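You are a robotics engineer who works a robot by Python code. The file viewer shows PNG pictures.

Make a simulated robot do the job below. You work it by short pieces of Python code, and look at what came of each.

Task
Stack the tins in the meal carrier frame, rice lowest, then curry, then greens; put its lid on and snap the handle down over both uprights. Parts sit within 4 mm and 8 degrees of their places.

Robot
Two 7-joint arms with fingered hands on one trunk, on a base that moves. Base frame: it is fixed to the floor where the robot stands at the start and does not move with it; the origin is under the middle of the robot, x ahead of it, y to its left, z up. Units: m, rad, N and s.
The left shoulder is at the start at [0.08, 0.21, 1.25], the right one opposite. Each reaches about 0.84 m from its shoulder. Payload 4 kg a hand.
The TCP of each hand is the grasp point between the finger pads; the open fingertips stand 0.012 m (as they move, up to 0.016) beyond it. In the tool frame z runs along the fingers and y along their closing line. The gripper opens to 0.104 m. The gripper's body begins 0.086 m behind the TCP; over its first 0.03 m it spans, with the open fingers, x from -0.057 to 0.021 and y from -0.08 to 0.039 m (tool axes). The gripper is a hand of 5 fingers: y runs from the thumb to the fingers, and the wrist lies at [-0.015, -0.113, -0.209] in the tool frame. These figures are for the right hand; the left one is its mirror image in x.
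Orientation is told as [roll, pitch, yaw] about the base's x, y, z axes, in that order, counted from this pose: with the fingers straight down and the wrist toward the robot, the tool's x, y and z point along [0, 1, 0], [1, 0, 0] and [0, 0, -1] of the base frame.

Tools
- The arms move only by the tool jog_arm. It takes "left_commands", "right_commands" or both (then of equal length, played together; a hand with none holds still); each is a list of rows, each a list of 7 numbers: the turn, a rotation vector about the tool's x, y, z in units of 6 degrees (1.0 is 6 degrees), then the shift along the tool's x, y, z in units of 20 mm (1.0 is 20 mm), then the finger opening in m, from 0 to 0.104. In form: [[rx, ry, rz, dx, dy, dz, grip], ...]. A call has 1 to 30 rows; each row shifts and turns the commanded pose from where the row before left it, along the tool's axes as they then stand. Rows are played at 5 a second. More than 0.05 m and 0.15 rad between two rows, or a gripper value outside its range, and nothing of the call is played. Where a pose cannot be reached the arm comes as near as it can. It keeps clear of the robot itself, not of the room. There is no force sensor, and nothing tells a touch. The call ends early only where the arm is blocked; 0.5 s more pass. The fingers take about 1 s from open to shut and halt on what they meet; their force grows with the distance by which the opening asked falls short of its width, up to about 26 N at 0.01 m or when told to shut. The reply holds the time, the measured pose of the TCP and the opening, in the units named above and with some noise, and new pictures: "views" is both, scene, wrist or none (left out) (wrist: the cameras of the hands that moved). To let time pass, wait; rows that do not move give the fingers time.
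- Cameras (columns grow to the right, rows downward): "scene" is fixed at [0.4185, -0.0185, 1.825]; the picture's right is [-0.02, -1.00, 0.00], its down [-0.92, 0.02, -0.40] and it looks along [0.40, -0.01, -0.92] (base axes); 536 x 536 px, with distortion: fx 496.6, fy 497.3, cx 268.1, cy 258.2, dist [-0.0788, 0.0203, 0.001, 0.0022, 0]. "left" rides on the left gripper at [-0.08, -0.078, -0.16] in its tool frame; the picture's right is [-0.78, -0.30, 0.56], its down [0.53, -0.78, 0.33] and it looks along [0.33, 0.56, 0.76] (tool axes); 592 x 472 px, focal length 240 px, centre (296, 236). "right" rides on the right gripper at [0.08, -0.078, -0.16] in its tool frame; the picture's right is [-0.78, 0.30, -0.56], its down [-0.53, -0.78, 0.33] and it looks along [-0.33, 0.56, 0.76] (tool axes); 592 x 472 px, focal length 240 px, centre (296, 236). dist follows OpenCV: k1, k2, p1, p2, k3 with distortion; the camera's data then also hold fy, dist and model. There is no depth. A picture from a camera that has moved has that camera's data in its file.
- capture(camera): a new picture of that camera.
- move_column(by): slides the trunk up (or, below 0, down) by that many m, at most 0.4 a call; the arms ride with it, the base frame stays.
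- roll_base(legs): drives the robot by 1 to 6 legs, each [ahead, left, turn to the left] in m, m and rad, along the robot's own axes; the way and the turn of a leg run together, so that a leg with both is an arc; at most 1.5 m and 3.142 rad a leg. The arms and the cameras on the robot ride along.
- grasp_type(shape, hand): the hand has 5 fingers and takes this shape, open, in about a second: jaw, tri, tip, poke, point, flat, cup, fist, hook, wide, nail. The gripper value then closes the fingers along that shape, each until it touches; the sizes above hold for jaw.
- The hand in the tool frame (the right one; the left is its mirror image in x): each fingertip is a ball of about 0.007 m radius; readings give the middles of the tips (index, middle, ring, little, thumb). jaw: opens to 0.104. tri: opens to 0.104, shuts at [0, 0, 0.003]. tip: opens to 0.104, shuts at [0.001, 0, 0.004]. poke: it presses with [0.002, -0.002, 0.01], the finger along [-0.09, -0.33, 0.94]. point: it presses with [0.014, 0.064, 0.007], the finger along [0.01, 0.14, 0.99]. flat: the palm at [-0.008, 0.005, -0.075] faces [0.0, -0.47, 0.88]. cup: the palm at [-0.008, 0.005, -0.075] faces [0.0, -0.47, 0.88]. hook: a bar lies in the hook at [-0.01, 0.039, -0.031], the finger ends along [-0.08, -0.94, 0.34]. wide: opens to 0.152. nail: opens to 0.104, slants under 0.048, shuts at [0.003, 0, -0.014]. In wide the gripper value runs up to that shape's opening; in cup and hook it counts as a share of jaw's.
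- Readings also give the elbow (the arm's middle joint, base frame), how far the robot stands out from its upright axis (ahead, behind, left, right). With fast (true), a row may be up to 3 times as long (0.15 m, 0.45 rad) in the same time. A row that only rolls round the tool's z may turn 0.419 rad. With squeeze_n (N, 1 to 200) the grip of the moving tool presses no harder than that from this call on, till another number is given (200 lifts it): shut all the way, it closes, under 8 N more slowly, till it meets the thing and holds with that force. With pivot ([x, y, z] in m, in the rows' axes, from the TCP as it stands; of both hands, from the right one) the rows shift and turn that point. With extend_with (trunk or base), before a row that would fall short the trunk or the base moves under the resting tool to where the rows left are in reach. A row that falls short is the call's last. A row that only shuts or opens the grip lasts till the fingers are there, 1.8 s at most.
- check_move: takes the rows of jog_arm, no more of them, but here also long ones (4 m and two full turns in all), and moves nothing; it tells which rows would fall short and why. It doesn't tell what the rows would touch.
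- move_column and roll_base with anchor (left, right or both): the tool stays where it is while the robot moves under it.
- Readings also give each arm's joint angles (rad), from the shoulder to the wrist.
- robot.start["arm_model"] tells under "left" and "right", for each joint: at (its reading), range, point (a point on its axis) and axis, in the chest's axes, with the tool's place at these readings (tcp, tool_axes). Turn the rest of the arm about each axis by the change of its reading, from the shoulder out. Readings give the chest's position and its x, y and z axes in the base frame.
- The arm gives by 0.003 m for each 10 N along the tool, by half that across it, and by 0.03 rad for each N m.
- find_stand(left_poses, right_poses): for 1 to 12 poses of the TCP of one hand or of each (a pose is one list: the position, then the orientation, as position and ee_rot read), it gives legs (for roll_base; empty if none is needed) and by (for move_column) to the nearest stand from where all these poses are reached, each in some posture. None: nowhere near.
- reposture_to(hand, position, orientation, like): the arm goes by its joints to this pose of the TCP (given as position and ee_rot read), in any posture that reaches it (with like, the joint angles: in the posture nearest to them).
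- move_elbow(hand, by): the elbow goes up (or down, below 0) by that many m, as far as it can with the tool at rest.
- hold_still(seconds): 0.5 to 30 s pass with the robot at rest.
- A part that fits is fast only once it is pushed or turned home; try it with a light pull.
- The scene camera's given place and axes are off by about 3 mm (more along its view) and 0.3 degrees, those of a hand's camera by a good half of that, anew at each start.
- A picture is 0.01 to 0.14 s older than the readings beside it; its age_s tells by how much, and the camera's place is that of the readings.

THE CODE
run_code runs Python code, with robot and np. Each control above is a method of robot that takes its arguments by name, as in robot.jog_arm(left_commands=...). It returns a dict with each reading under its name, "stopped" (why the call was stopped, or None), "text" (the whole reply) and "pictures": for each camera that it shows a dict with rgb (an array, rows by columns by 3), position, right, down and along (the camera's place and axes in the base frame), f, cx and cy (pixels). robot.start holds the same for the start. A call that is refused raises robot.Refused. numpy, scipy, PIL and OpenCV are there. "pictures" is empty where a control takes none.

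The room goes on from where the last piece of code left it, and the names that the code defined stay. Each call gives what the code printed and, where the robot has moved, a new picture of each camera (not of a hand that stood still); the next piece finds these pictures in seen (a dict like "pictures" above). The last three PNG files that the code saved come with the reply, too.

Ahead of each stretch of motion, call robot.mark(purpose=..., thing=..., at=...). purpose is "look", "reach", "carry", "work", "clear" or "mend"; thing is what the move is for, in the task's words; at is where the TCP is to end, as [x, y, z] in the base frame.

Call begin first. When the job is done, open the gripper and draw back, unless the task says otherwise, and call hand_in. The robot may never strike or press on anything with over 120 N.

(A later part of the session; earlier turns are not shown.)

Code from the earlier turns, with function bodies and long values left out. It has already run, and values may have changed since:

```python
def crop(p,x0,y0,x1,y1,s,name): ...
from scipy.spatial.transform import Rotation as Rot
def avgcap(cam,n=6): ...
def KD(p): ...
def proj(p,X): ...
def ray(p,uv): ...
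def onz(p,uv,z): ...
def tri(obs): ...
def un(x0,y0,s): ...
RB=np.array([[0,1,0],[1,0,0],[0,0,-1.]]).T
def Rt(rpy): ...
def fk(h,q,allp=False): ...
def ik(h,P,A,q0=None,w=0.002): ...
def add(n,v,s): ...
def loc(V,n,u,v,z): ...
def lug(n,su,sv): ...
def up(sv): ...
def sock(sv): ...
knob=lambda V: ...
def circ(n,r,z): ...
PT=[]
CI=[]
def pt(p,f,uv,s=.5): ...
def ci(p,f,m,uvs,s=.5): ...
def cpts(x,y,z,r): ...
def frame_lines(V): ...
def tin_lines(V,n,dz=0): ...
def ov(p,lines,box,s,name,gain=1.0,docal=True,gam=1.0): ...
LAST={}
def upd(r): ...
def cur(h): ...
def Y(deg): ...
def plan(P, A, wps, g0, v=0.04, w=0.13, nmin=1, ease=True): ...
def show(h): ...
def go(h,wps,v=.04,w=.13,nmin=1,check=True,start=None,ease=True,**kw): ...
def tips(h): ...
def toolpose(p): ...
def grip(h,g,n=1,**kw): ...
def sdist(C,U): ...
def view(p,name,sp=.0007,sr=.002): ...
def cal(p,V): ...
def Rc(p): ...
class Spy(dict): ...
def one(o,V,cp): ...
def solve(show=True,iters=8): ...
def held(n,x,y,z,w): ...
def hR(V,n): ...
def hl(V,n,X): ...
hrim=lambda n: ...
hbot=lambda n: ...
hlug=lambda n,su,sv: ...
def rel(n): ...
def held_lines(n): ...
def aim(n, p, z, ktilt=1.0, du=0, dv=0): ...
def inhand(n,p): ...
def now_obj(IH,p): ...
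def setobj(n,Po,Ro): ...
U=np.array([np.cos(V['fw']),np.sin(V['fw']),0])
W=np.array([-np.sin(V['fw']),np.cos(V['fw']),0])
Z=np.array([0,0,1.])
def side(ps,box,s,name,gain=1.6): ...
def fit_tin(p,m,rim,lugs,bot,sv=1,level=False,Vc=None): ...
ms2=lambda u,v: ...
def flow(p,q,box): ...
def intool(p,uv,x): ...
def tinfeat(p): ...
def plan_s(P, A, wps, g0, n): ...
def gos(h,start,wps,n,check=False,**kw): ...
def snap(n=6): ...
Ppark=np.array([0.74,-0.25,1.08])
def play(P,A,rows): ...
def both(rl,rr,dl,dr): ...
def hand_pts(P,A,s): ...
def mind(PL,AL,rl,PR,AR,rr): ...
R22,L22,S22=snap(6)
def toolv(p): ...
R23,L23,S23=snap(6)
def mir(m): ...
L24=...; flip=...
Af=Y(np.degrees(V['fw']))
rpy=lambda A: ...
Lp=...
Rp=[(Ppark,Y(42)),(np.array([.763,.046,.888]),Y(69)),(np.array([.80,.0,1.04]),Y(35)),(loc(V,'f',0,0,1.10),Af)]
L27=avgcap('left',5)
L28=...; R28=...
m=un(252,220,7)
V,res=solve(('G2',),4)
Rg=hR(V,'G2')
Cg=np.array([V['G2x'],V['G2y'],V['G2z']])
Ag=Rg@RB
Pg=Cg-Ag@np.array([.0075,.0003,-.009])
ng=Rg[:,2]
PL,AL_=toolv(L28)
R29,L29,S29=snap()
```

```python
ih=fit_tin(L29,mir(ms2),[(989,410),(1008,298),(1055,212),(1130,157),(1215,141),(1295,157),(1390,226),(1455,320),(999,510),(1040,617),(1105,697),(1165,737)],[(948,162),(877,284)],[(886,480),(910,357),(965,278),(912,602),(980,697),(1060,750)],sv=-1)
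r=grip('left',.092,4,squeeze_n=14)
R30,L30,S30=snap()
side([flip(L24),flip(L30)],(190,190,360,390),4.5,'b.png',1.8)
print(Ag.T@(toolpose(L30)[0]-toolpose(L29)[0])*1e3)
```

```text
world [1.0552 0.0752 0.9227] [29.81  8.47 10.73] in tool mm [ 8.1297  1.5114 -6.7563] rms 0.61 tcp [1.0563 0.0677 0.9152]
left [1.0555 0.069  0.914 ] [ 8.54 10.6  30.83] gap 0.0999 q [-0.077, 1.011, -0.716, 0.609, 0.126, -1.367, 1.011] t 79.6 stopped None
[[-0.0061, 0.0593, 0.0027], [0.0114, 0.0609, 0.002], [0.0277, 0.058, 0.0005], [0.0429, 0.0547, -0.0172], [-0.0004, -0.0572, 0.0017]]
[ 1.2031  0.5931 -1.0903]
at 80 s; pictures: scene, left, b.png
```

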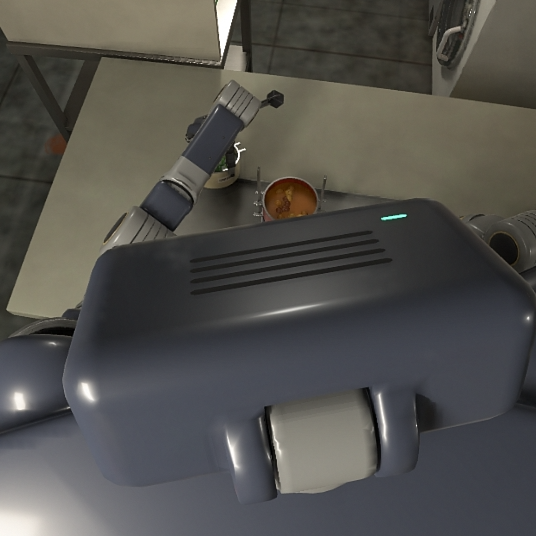

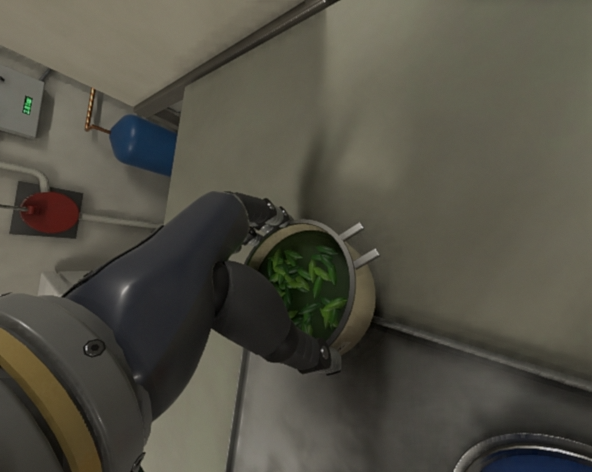

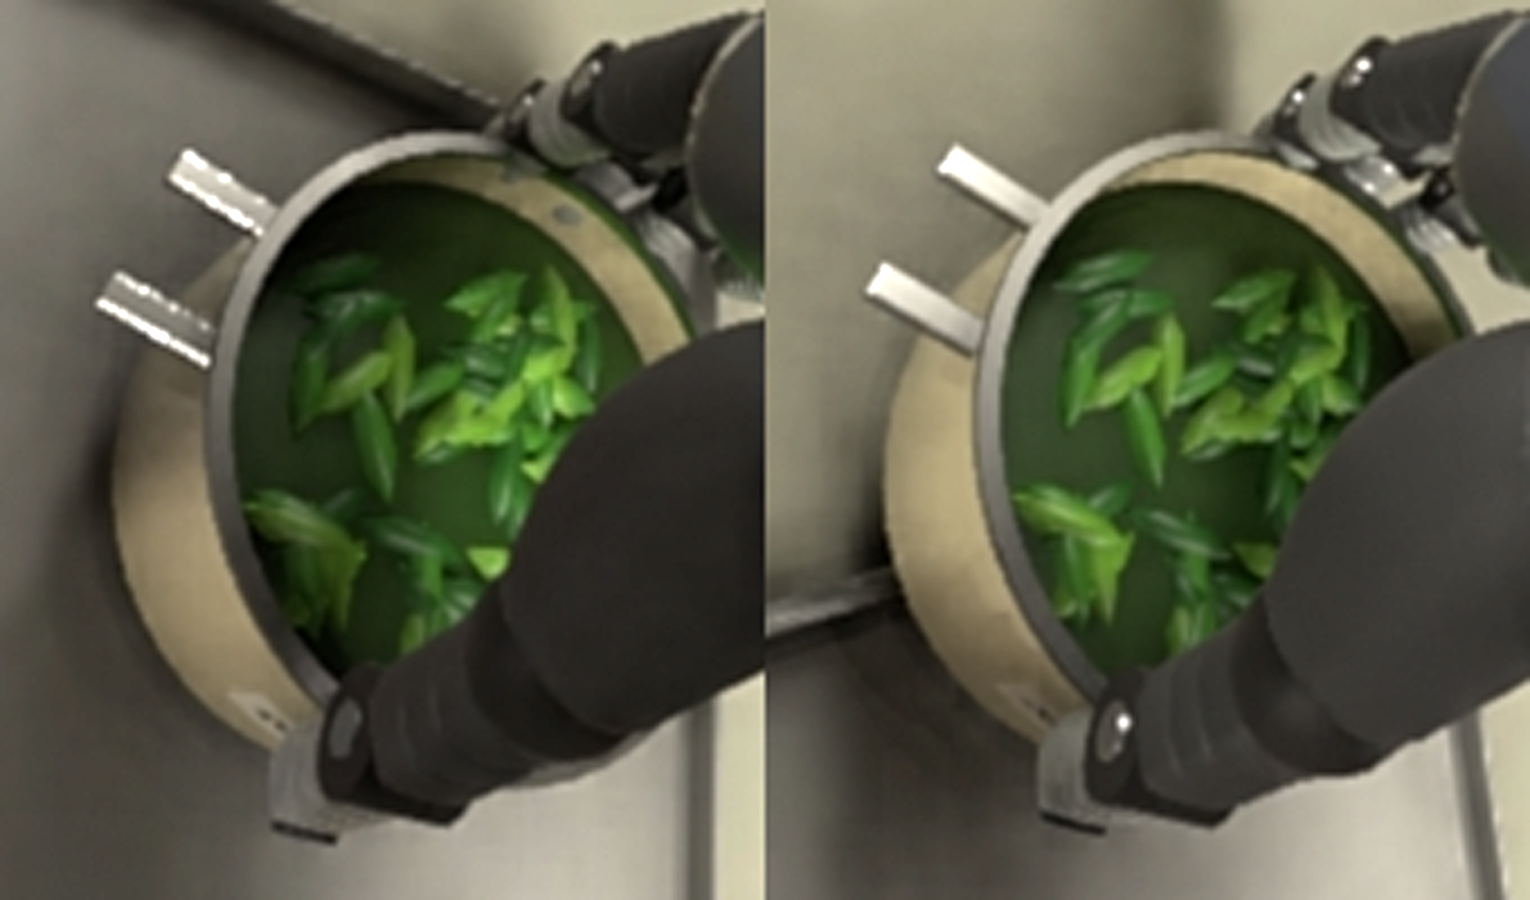

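```python
P1=Pg+np.array([-.008,0,.017]);A1=Y(28)
r=gos('left',(Pg,Ag),[(P1,A1,.092)],7);print(LAST['left_fingertips'])
R31,L31,S31=snap()
seq=[L31]
def feat2(p):
    im=p['rgb'][:,::-1].astype(float);g=im.mean(2)
    from scipy.ndimage import map_coordinates as mc
    out=[]
    for (x0,y0,x1,y1,sg) in [(250,282,236,282,1),(316,246,324,234,1),(262,335,252,345,1)]:
        t=np.linspace(0,1,121);v=np.mean([mc(g,[y0+(y1-y0)*t+o*(x1-x0)/14,x0+(x1-x0)*t-o*(y1-y0)/14],order=1) for o in(-2,-1,0,1,2)],0)
        gr=np.maximum(sg*np.gradient(v),0)**2;out.append((gr*t).sum()/gr.sum()*np.hypot(x1-x0,y1-y0))
    return np.array(out).round(2)
print(feat2(L30),feat2(L31),flow(flip(L30),flip(L31),(250,240,300,310)))
for i in range(2):
    r=upd(robot.hold_still(seconds=2));p=avgcap('left',6);p['cam']='L'
    f=flow(flip(seq[-1]),flip(p),(250,240,300,310));seq.append(p);print(LAST['clock'],f,feat2(p),LAST['left_finger_gap'],LAST['left_fingertips'])
    if np.abs(f[0]).max()>.8: break
side([flip(L31),flip(seq[-1])],(190,190,360,390),4.5,'b.png',1.8)
ov(R31,[],(255,50,355,160),9,'a.png',1.4)
```

```text
max step 0.0036 0.045
left [1.048  0.0682 0.9319] [ 0.    0.11 28.19] gap 0.1005 q [0.079, 0.805, -0.784, 1.028, -0.037, -1.342, 1.114] t 81.1 stopped None
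 err [-0.0087 -1.9691  0.844 ] [-0.05  0.1   0.19]
[[-0.0061, 0.0593, 0.0027], [0.0114, 0.0609, 0.002], [0.0277, 0.058, 0.0005], [0.0429, 0.0547, -0.0172], [-0.0004, -0.0572, 0.0017]]
[8.31 1.59 6.49] [10.03  2.21  8.31] (array([-0.46,  0.19], dtype=float32), 0.814)
83.1 (array([-0.1 , -0.14], dtype=float32), 0.992) [10.56  3.2   8.1 ] 0.1005 [[-0.0062, 0.059, 0.0017], [0.0106, 0.0617, 0.0026], [0.0267, 0.0572, -0.0001], [0.0429, 0.0547, -0.0172], [0.001, -0.0585, 0.0003]]
85.1 (array([-0.29, -0.09], dtype=float32), 0.99) [10.86  5.22  8.41] 0.0997 [[-0.0062, 0.059, 0.0017], [0.0106, 0.0617, 0.0026], [0.0282, 0.0583, -0.0005], [0.0429, 0.0547, -0.0172], [0.0001, -0.0577, 0.0006]]
at 85 s; pictures: scene, left, b.png, a.png
```

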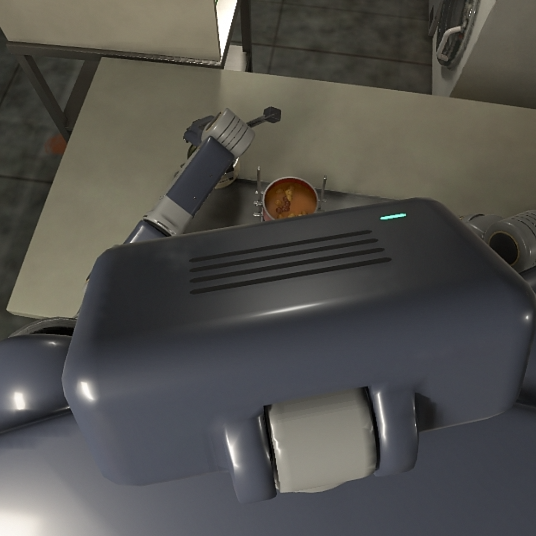

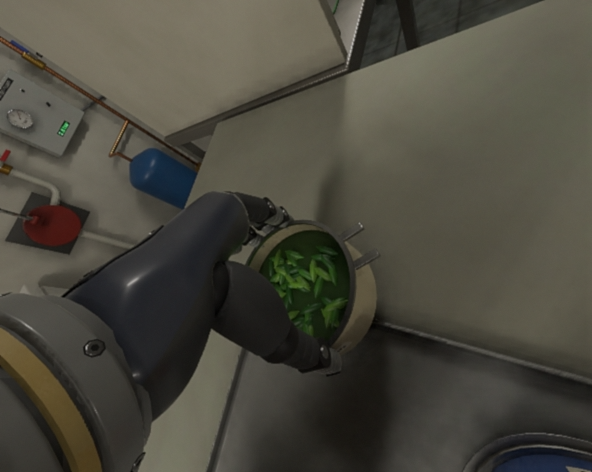

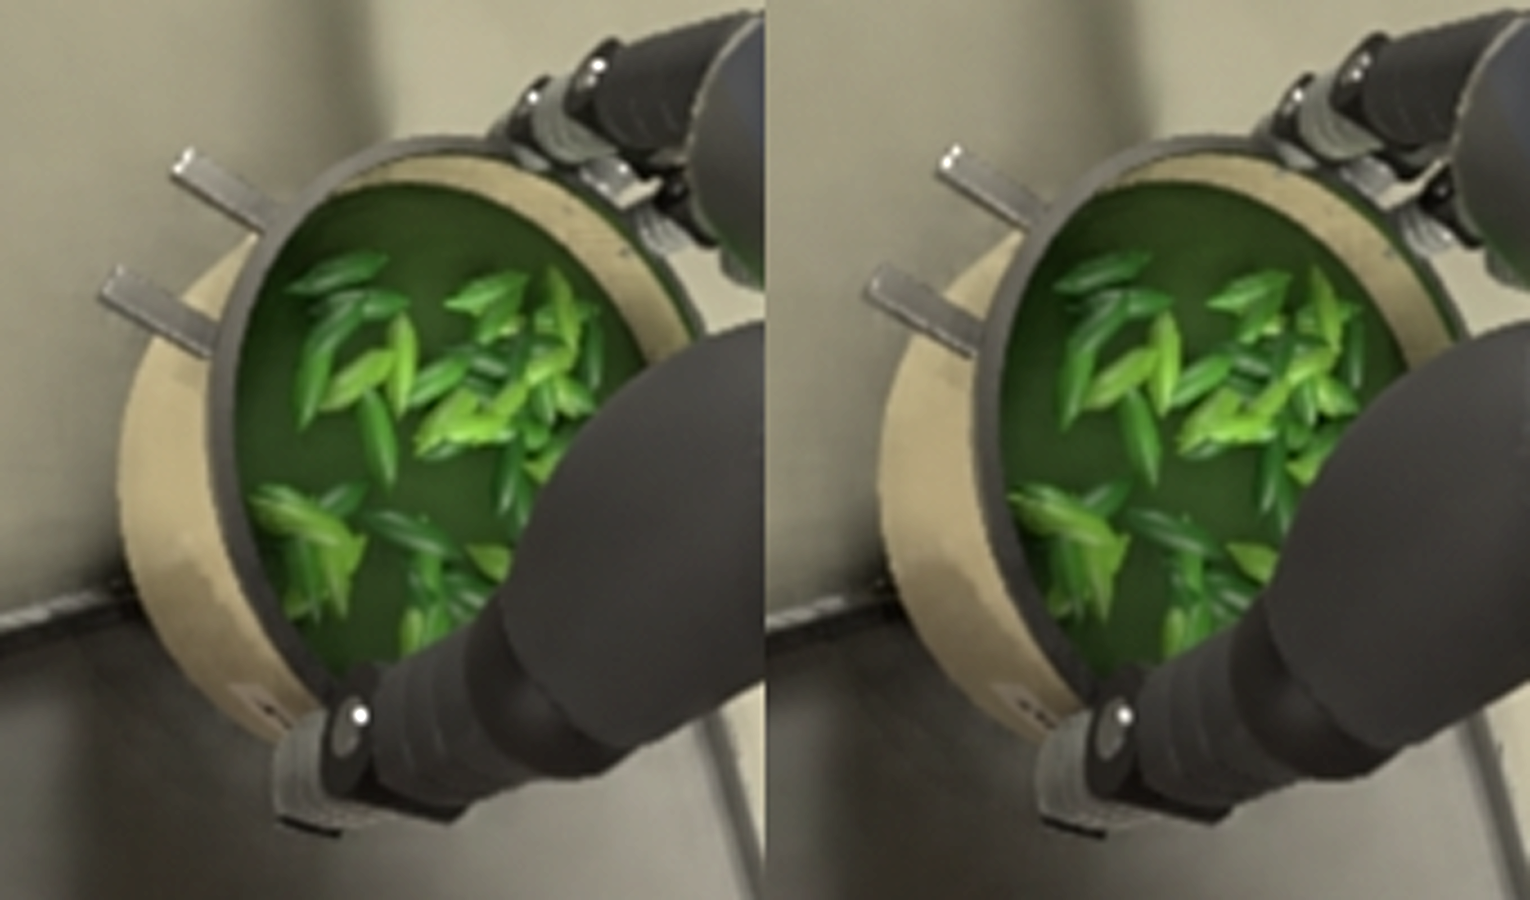

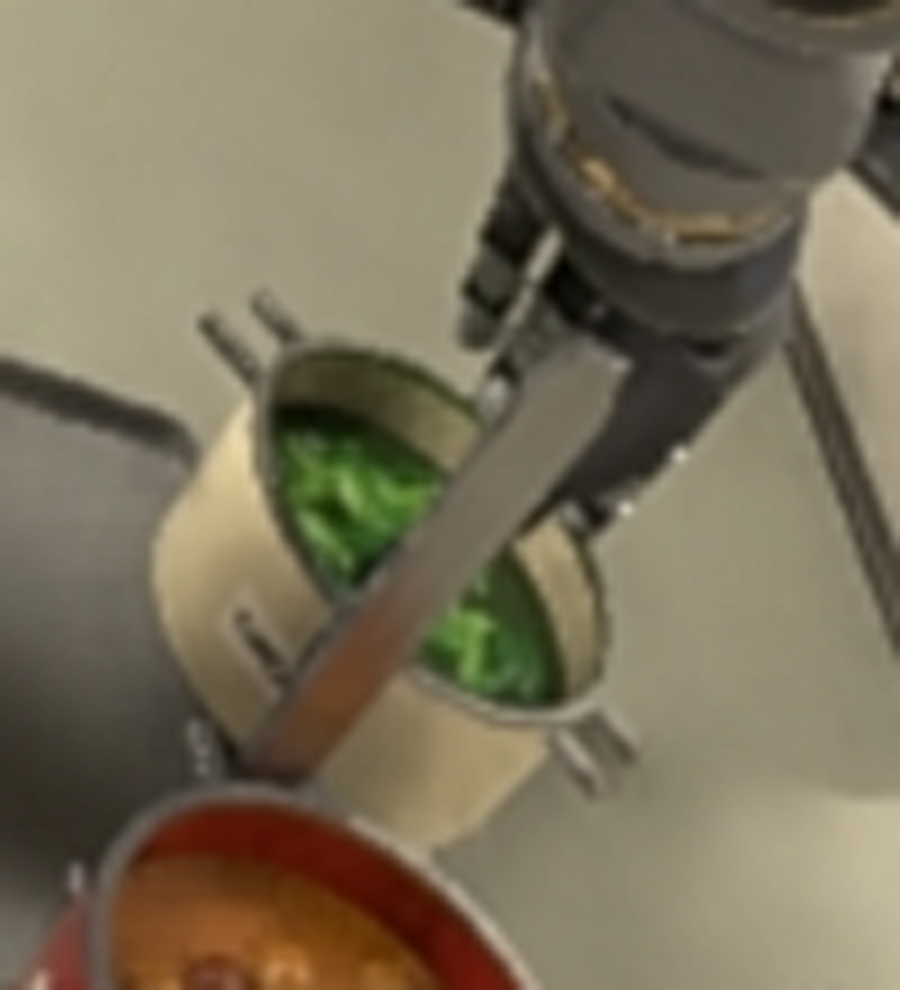

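```python
PL,AL_=toolpose(seq[-1])
robot.mark(purpose="carry",thing="greens tin",at=[float(x) for x in loc(V,'f',0,-.0075,1.015)])
Ph=loc(V,'f',-.001,-.008,1.122);Ah=Y(-9)
wp=[(PL+[-.003,-.003,.07],Y(23),.092),(np.array([1.03,.045,1.088]),Y(12),.092),(np.array([.98,-.02,1.126]),Y(1),.092),(Ph,Ah,.092)]
r=gos('left',(PL,AL_),wp,21,check=True)
print(LAST['left_fingertips'])
R32,L32,S32=snap()
side([flip(seq[-1]),flip(L32)],(190,190,360,390),4.5,'a.png',1.8)
ov(R32,[],(280,50,420,190),9,'b.png',1.5)
ov(S32,[],(230,120,370,260),8,'c.png',1.4)
```

```text
max step 0.0214 0.058
every row is in reach
left fingertips at the last pose, as now bent (base frame): [[0.966, -0.103, 1.119], [0.97, -0.086, 1.118], [0.97, -0.069, 1.121], [0.97, -0.054, 1.139], [0.851, -0.078, 1.119]]
left [ 0.9087 -0.0884  1.1203] [ 0.   -0.17 -9.05] gap 0.0998 q [-0.07, 0.96, -0.806, 1.646, 0.265, -1.817, 0.791] t 89.6 stopped None
 err [-1.0007 -1.0558 -1.7   ] [-0.03 -0.17 -0.05]
[[-0.0062, 0.059, 0.0017], [0.0106, 0.0617, 0.0026], [0.0272, 0.0561, -0.0005], [0.0429, 0.0547, -0.0172], [0.0, -0.0587, 0.0018]]
at 90 s; pictures: scene, left, a.png, b.png, c.png
```

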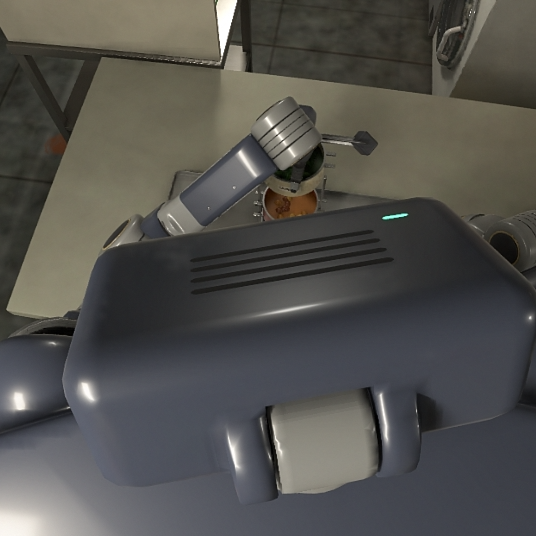

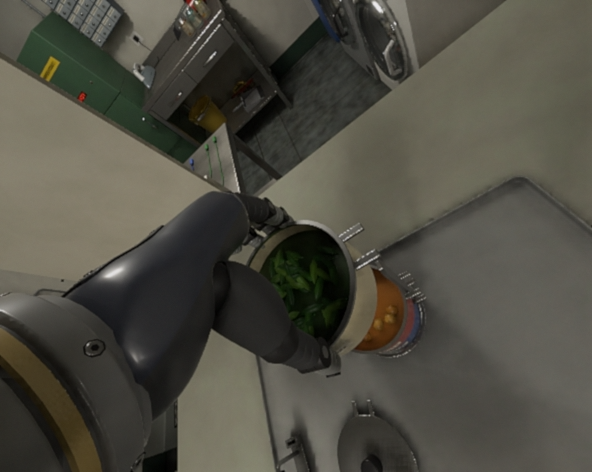

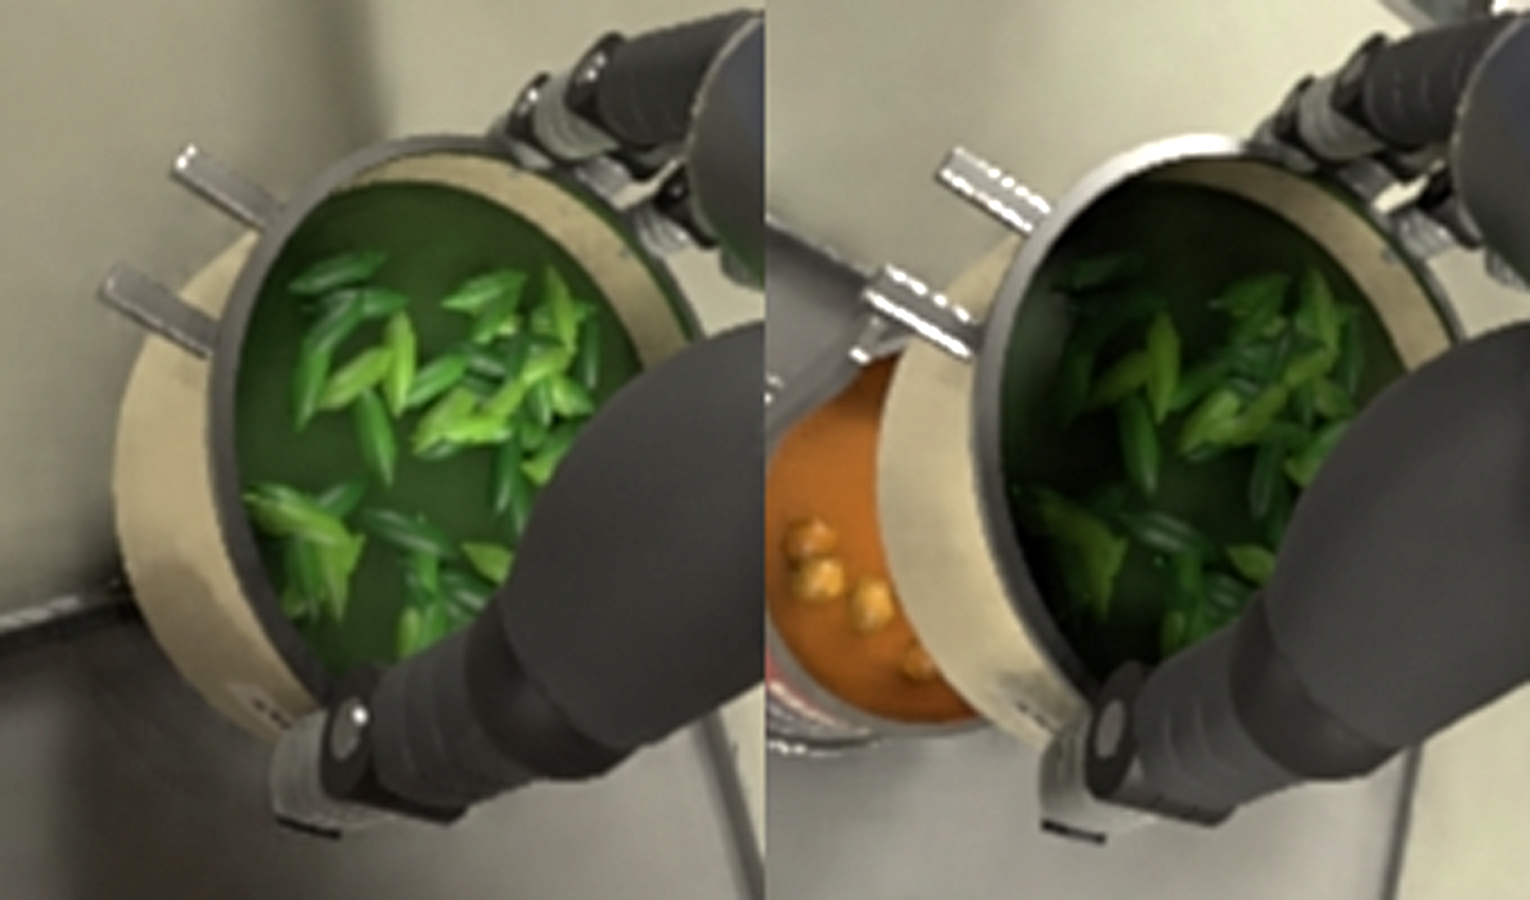

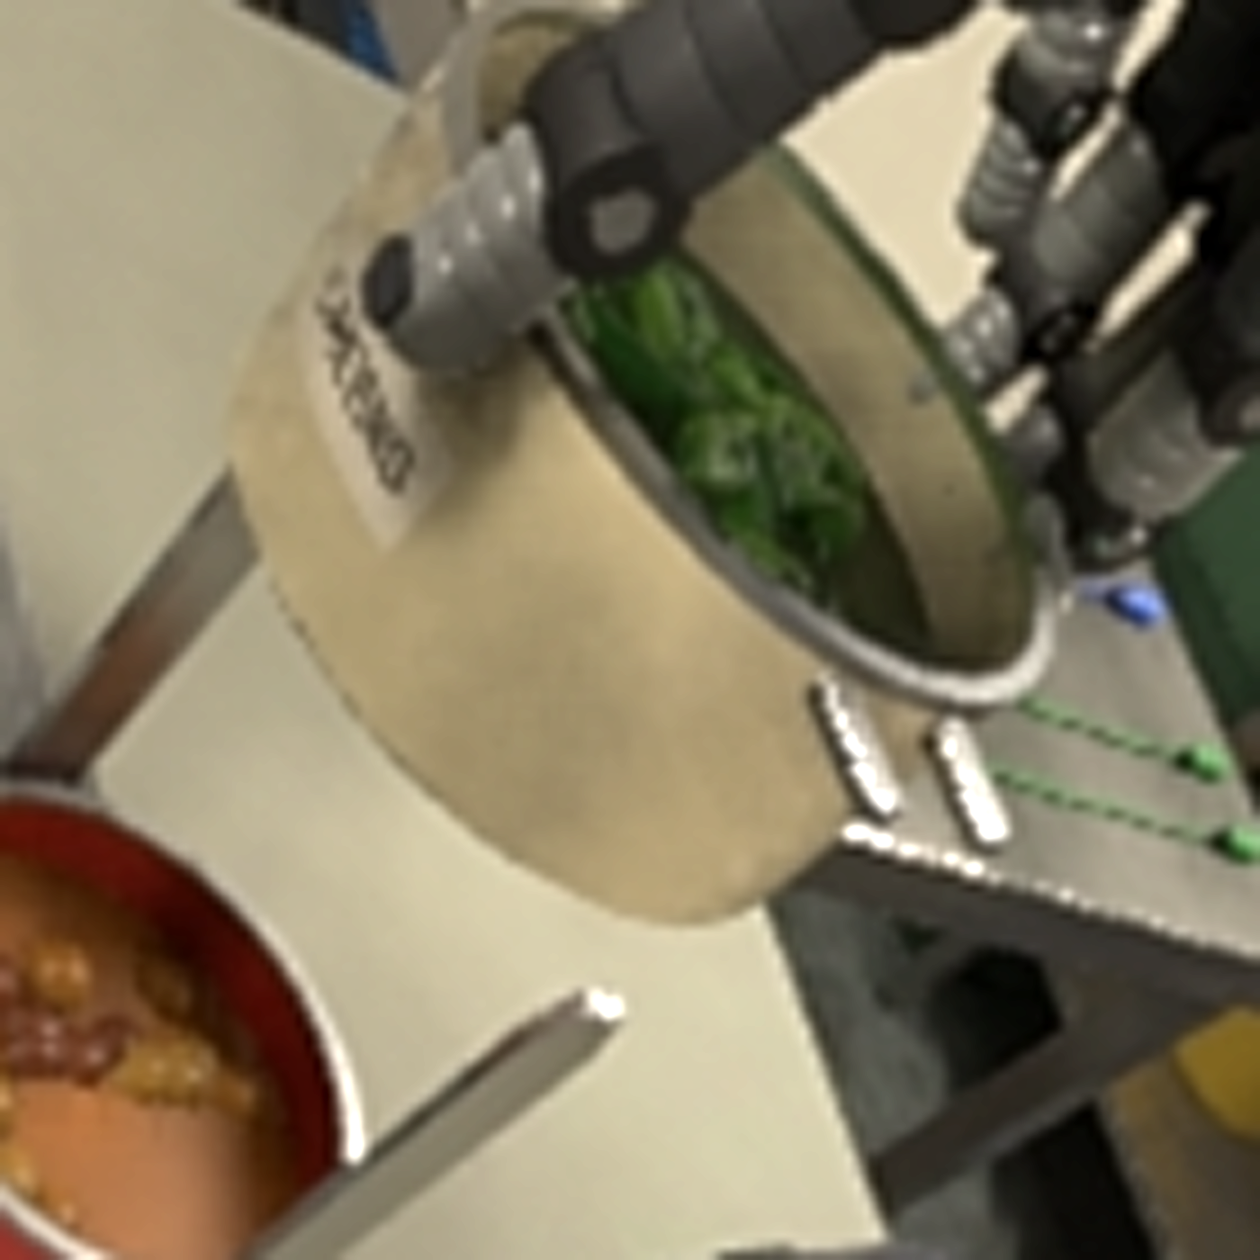

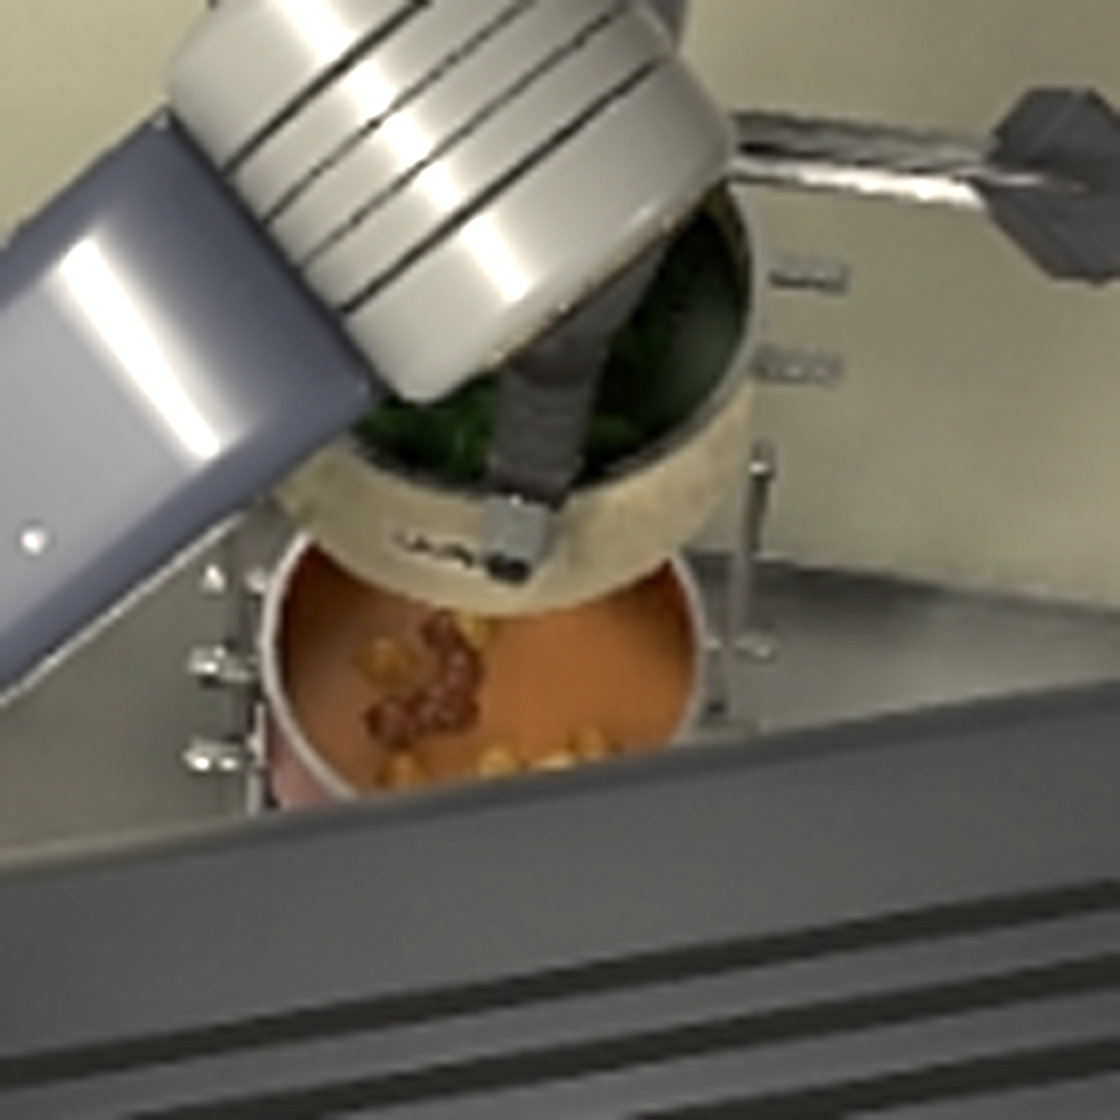

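```python
view(R32,'R32');view(L32,'L32')
held('T3',.912,-.08,1.127,V['fw'])
mm=mir(ms2);m=un(280,50,9);ms=un(230,120,8)
ci(L32,hrim('T3'),mm,[(986,410),(1005,300),(1050,215),(1125,160),(1210,144),(1290,160),(1388,229),(1450,322),(996,510),(1036,617),(1095,695)],.6)
pt(L32,hlug('T3',1,-1),mm(946,163),.6);pt(L32,hlug('T3',-1,-1),mm(875,283),.6)
ci(L32,hbot('T3'),mm,[(876,475),(903,352),(960,272),(903,600),(972,695),(1040,745)],.6)
pt(L32,up(-1),mm(869,338),.7)
ci(R32,hrim('T3'),m,[(465,100),(480,20),(560,340),(660,480),(800,618),(950,688),(1035,640),(1010,480),(920,330),(790,160)],.6)
pt(R32,hlug('T3',1,-1),m(993,838),.6);pt(R32,hlug('T3',-1,-1),m(885,810),.6)
ci(R32,hbot('T3'),m,[(230,440),(270,580),(380,750),(530,875),(680,927),(760,905)],.6);pt(R32,up(-1),m(603,1003))
ci(S32,hrim('T3'),ms,[(757,280),(730,385),(640,465),(430,483),(360,450)],.5)
pt(S32,hlug('T3',1,-1),ms(848,275));pt(S32,hlug('T3',-1,-1),ms(840,370))
ci(S32,hbot('T3'),ms,[(500,616),(380,585),(620,590),(700,520)],.6);pt(S32,up(-1),ms(762,455))
V,res=solve(('T3','f'),4);rel('T3');IH=inhand('T3',L32);print(IH[0]*1e3,toolpose(L32)[0])
for o,r_ in zip(PT+CI,res):
    if any(o[0] is x for x in(R32,L32,S32)): print(o[0]['cam'],np.atleast_2d(o[2])[0].round(0),(r_*o[3]).round(1))
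PL,AL_=toolpose(L32)
Pa,Aa=aim('T3',L32,1.123,.8);Pb,_=aim('T3',L32,1.080,.8);print(Pa-PL)
if np.abs((Pa-PL)[:2]).max()<.006:
    r=gos('left',(PL,AL_),[(Pa,Aa,.092),(Pb,Aa,.092)],7)
    R33,L33,S33=snap(5)
    Po,Ro=now_obj(IH,L33);setobj('N',Po,Ro);rel('N')
    ov(L33,frame_lines(V)+held_lines('N'),(300,200,420,330),8,'a.png',1.6)
    ov(R33,frame_lines(V)+held_lines('N'),(280,60,400,190),9,'b.png',1.4)
    ov(S33,frame_lines(V)+held_lines('N'),(240,130,350,230),9,'c.png',1.4)
```

```text
rms 0.903606665131966 it 3
fx=0.9119±0.6; fy=-0.0796±0.6; fw=-9.8d±0.2; fu=0.0603±0.2; ft=1.0691±1.5; fr=0.0628±0.2; fz=0.8702±1.7; T3x=0.9110±0.7; T3y=-0.0790±0.7; T3z=1.1267±1.6; T3w=-9.2d±0.3; T3_a=-1.1d±0.3; T3_b=-0.2d±0.3
T3 vs frame: u,v mm [-1.017   0.4803] yaw 0.62 tilt [-1.1  -0.24] z 1.1267
[ 8.3639  0.2639 -5.5323] [ 0.9094 -0.0872  1.1211]
L [361. 226.] [ 0.3 -0.6]
L [377. 252.] [ 0.5 -0.1]
L [378. 265.] [-0.2 -0.2]
R [390. 143.] [0.1 0.5]
R [378. 140.] [-0.2 -0. ]
R [347. 161.] [-0.  -0.1]
S [336. 154.] [ 0.  -0.1]
S [335. 166.] [-0.1  0. ]
S [325. 176.] [ 0.2 -0. ]
L [352. 281.] [-0.2  0.2  0.9  0.4 -0.   0.1  0.2  0.  -0.2  0.1  0.2]
L [377. 295.] [ 0.2  0.1  0.3 -0.2 -0.6  0.6]
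R [331.  61.] [-0.6  0.1 -0.3  0.   0.3 -0.5 -0.4  0.1 -0.6  0.2]
R [305.  98.] [-0.4  0.2  0.7  0.3 -0.2  0.4]
S [324. 155.] [-0.5  0.1  0.4  0.2 -0.2]
S [292. 197.] [ 0.4 -0.   0.3 -0.6]
[ 0.0008 -0.0005 -0.0038]
max step 0.0092 0.01
left [ 0.9106 -0.0872  1.0734] [ 0.52  0.   -9.8 ] gap 0.1004 q [-0.026, 0.859, -0.878, 1.63, 0.216, -1.702, 0.789] t 91.4 stopped None
 err [ 0.3356  0.5454 -0.9398] [-0.35  0.11 -0.17]
N vs frame: u,v mm [0.3921 0.8467] yaw -0.27 tilt [-0.54 -0.07] z 1.0792
at 91 s; pictures: scene, left, a.png, b.png, c.png
```

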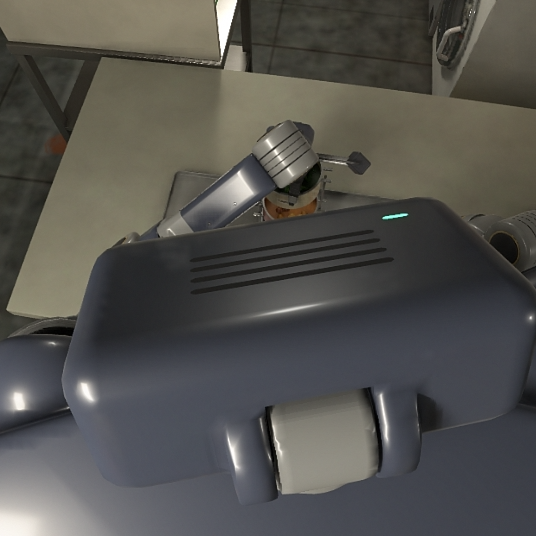

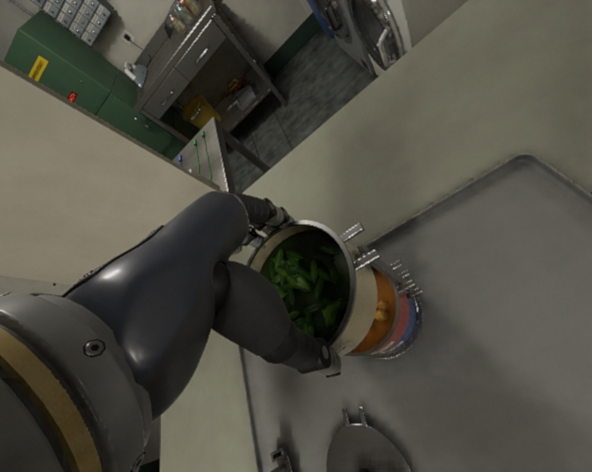

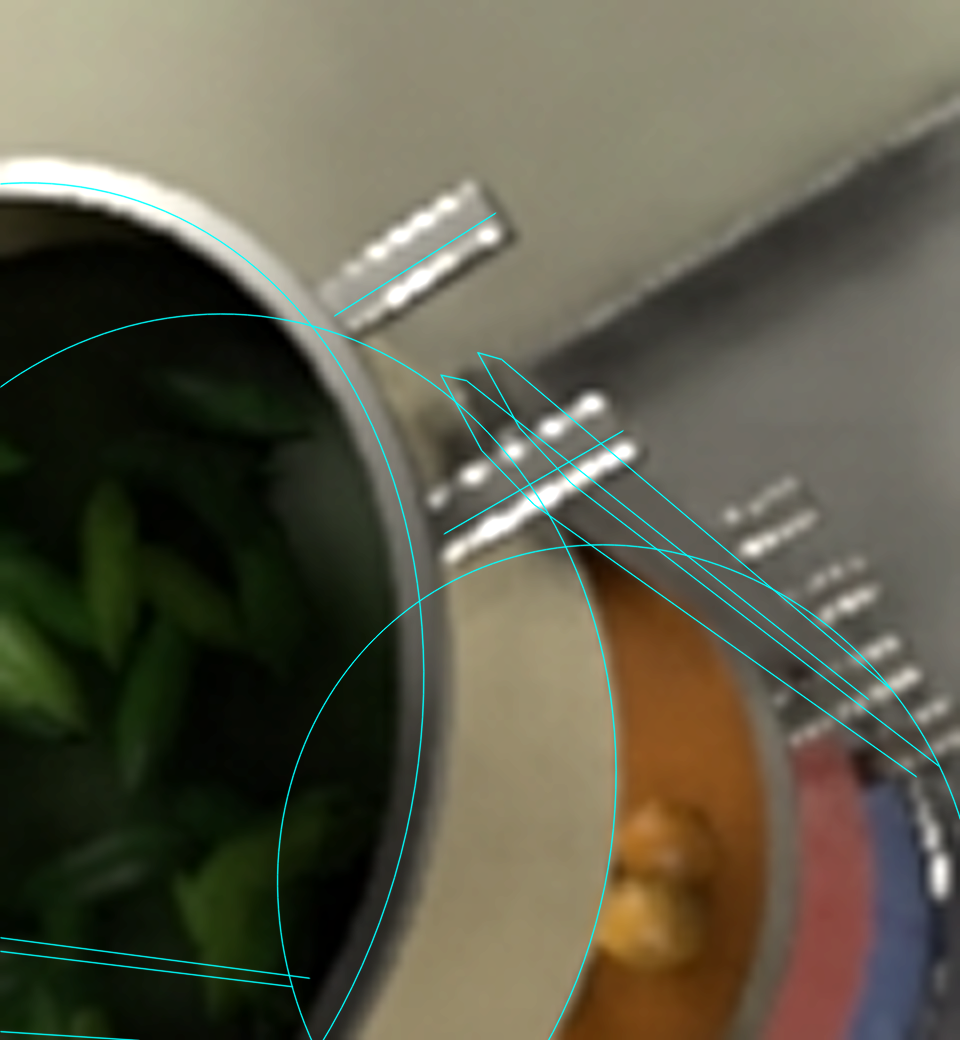

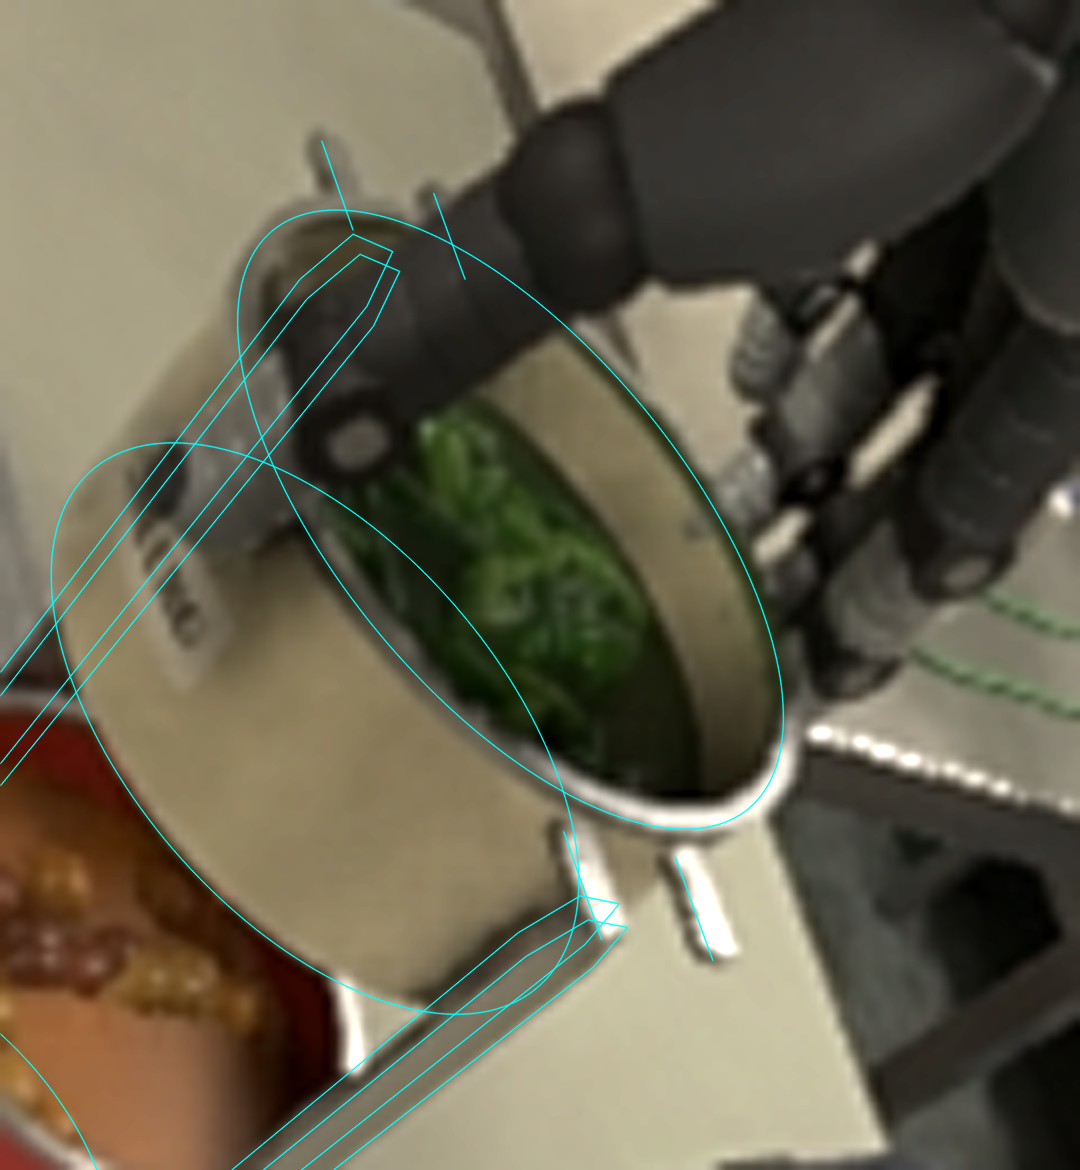

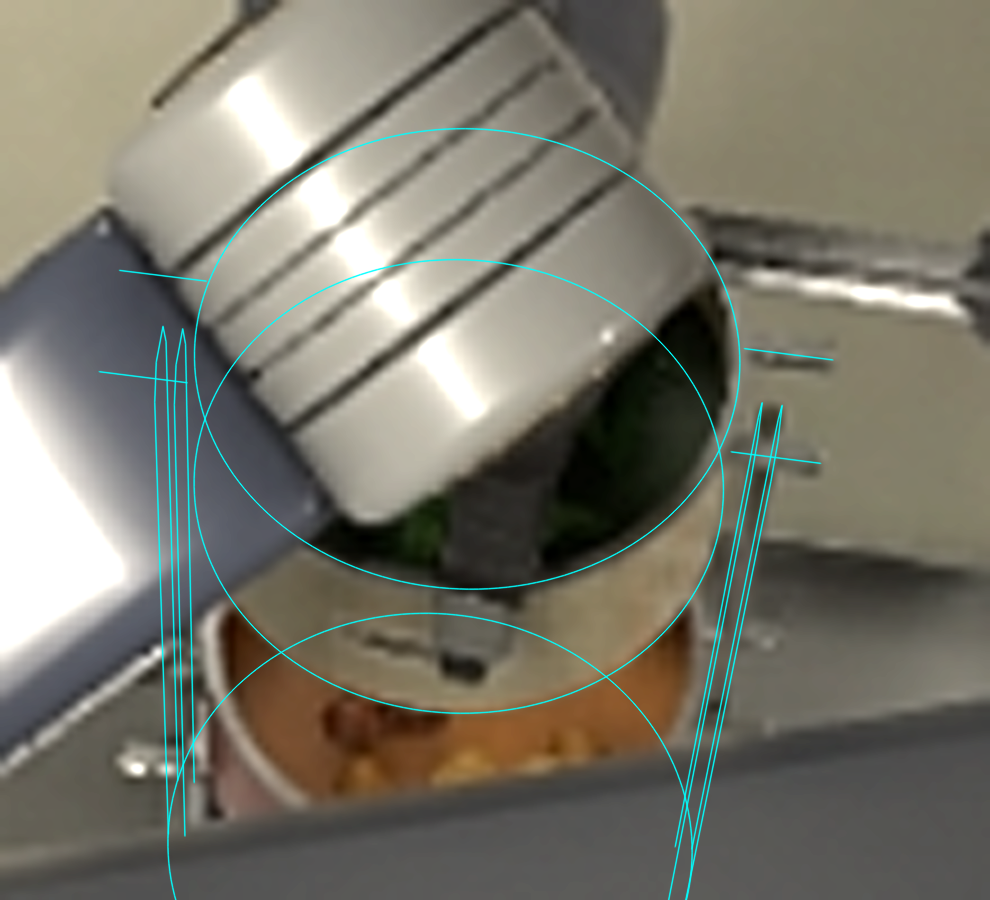

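```python
PL,AL_=toolpose(L33)
Pc=PL-.0003*U-.0006*W
r=gos('left',(PL,AL_),[(Pc-.005*Z,AL_,.092),(np.r_[Pc[:2],1.0135],AL_,.092)],8)
R34,L34,S34=snap(5)
Po,Ro=now_obj(IH,L34);setobj('N',Po,Ro);rel('N');print(toolpose(L34)[0])
side([flip(L33),flip(L34)],(180,190,350,390),4.5,'a.png',1.8)
ov(R34,frame_lines(V),(230,70,400,230),7,'b.png',1.5)
```

```text
max step 0.0096 0.0
left [ 0.9096 -0.0902  1.0137] [ 0.52 -0.06 -9.8 ] gap 0.1006 q [0.005, 0.726, -0.937, 1.583, 0.126, -1.552, 0.796] t 93.3 stopped None
 err [-0.7554 -2.6584  0.2   ] [-0.04  0.02  0.1 ]
N vs frame: u,v mm [0.2601 0.4689] yaw -0.27 tilt [-0.49 -0.03] z 1.0193
[ 0.9106 -0.0873  1.0137]
at 93 s; pictures: scene, left, a.png, b.png
```

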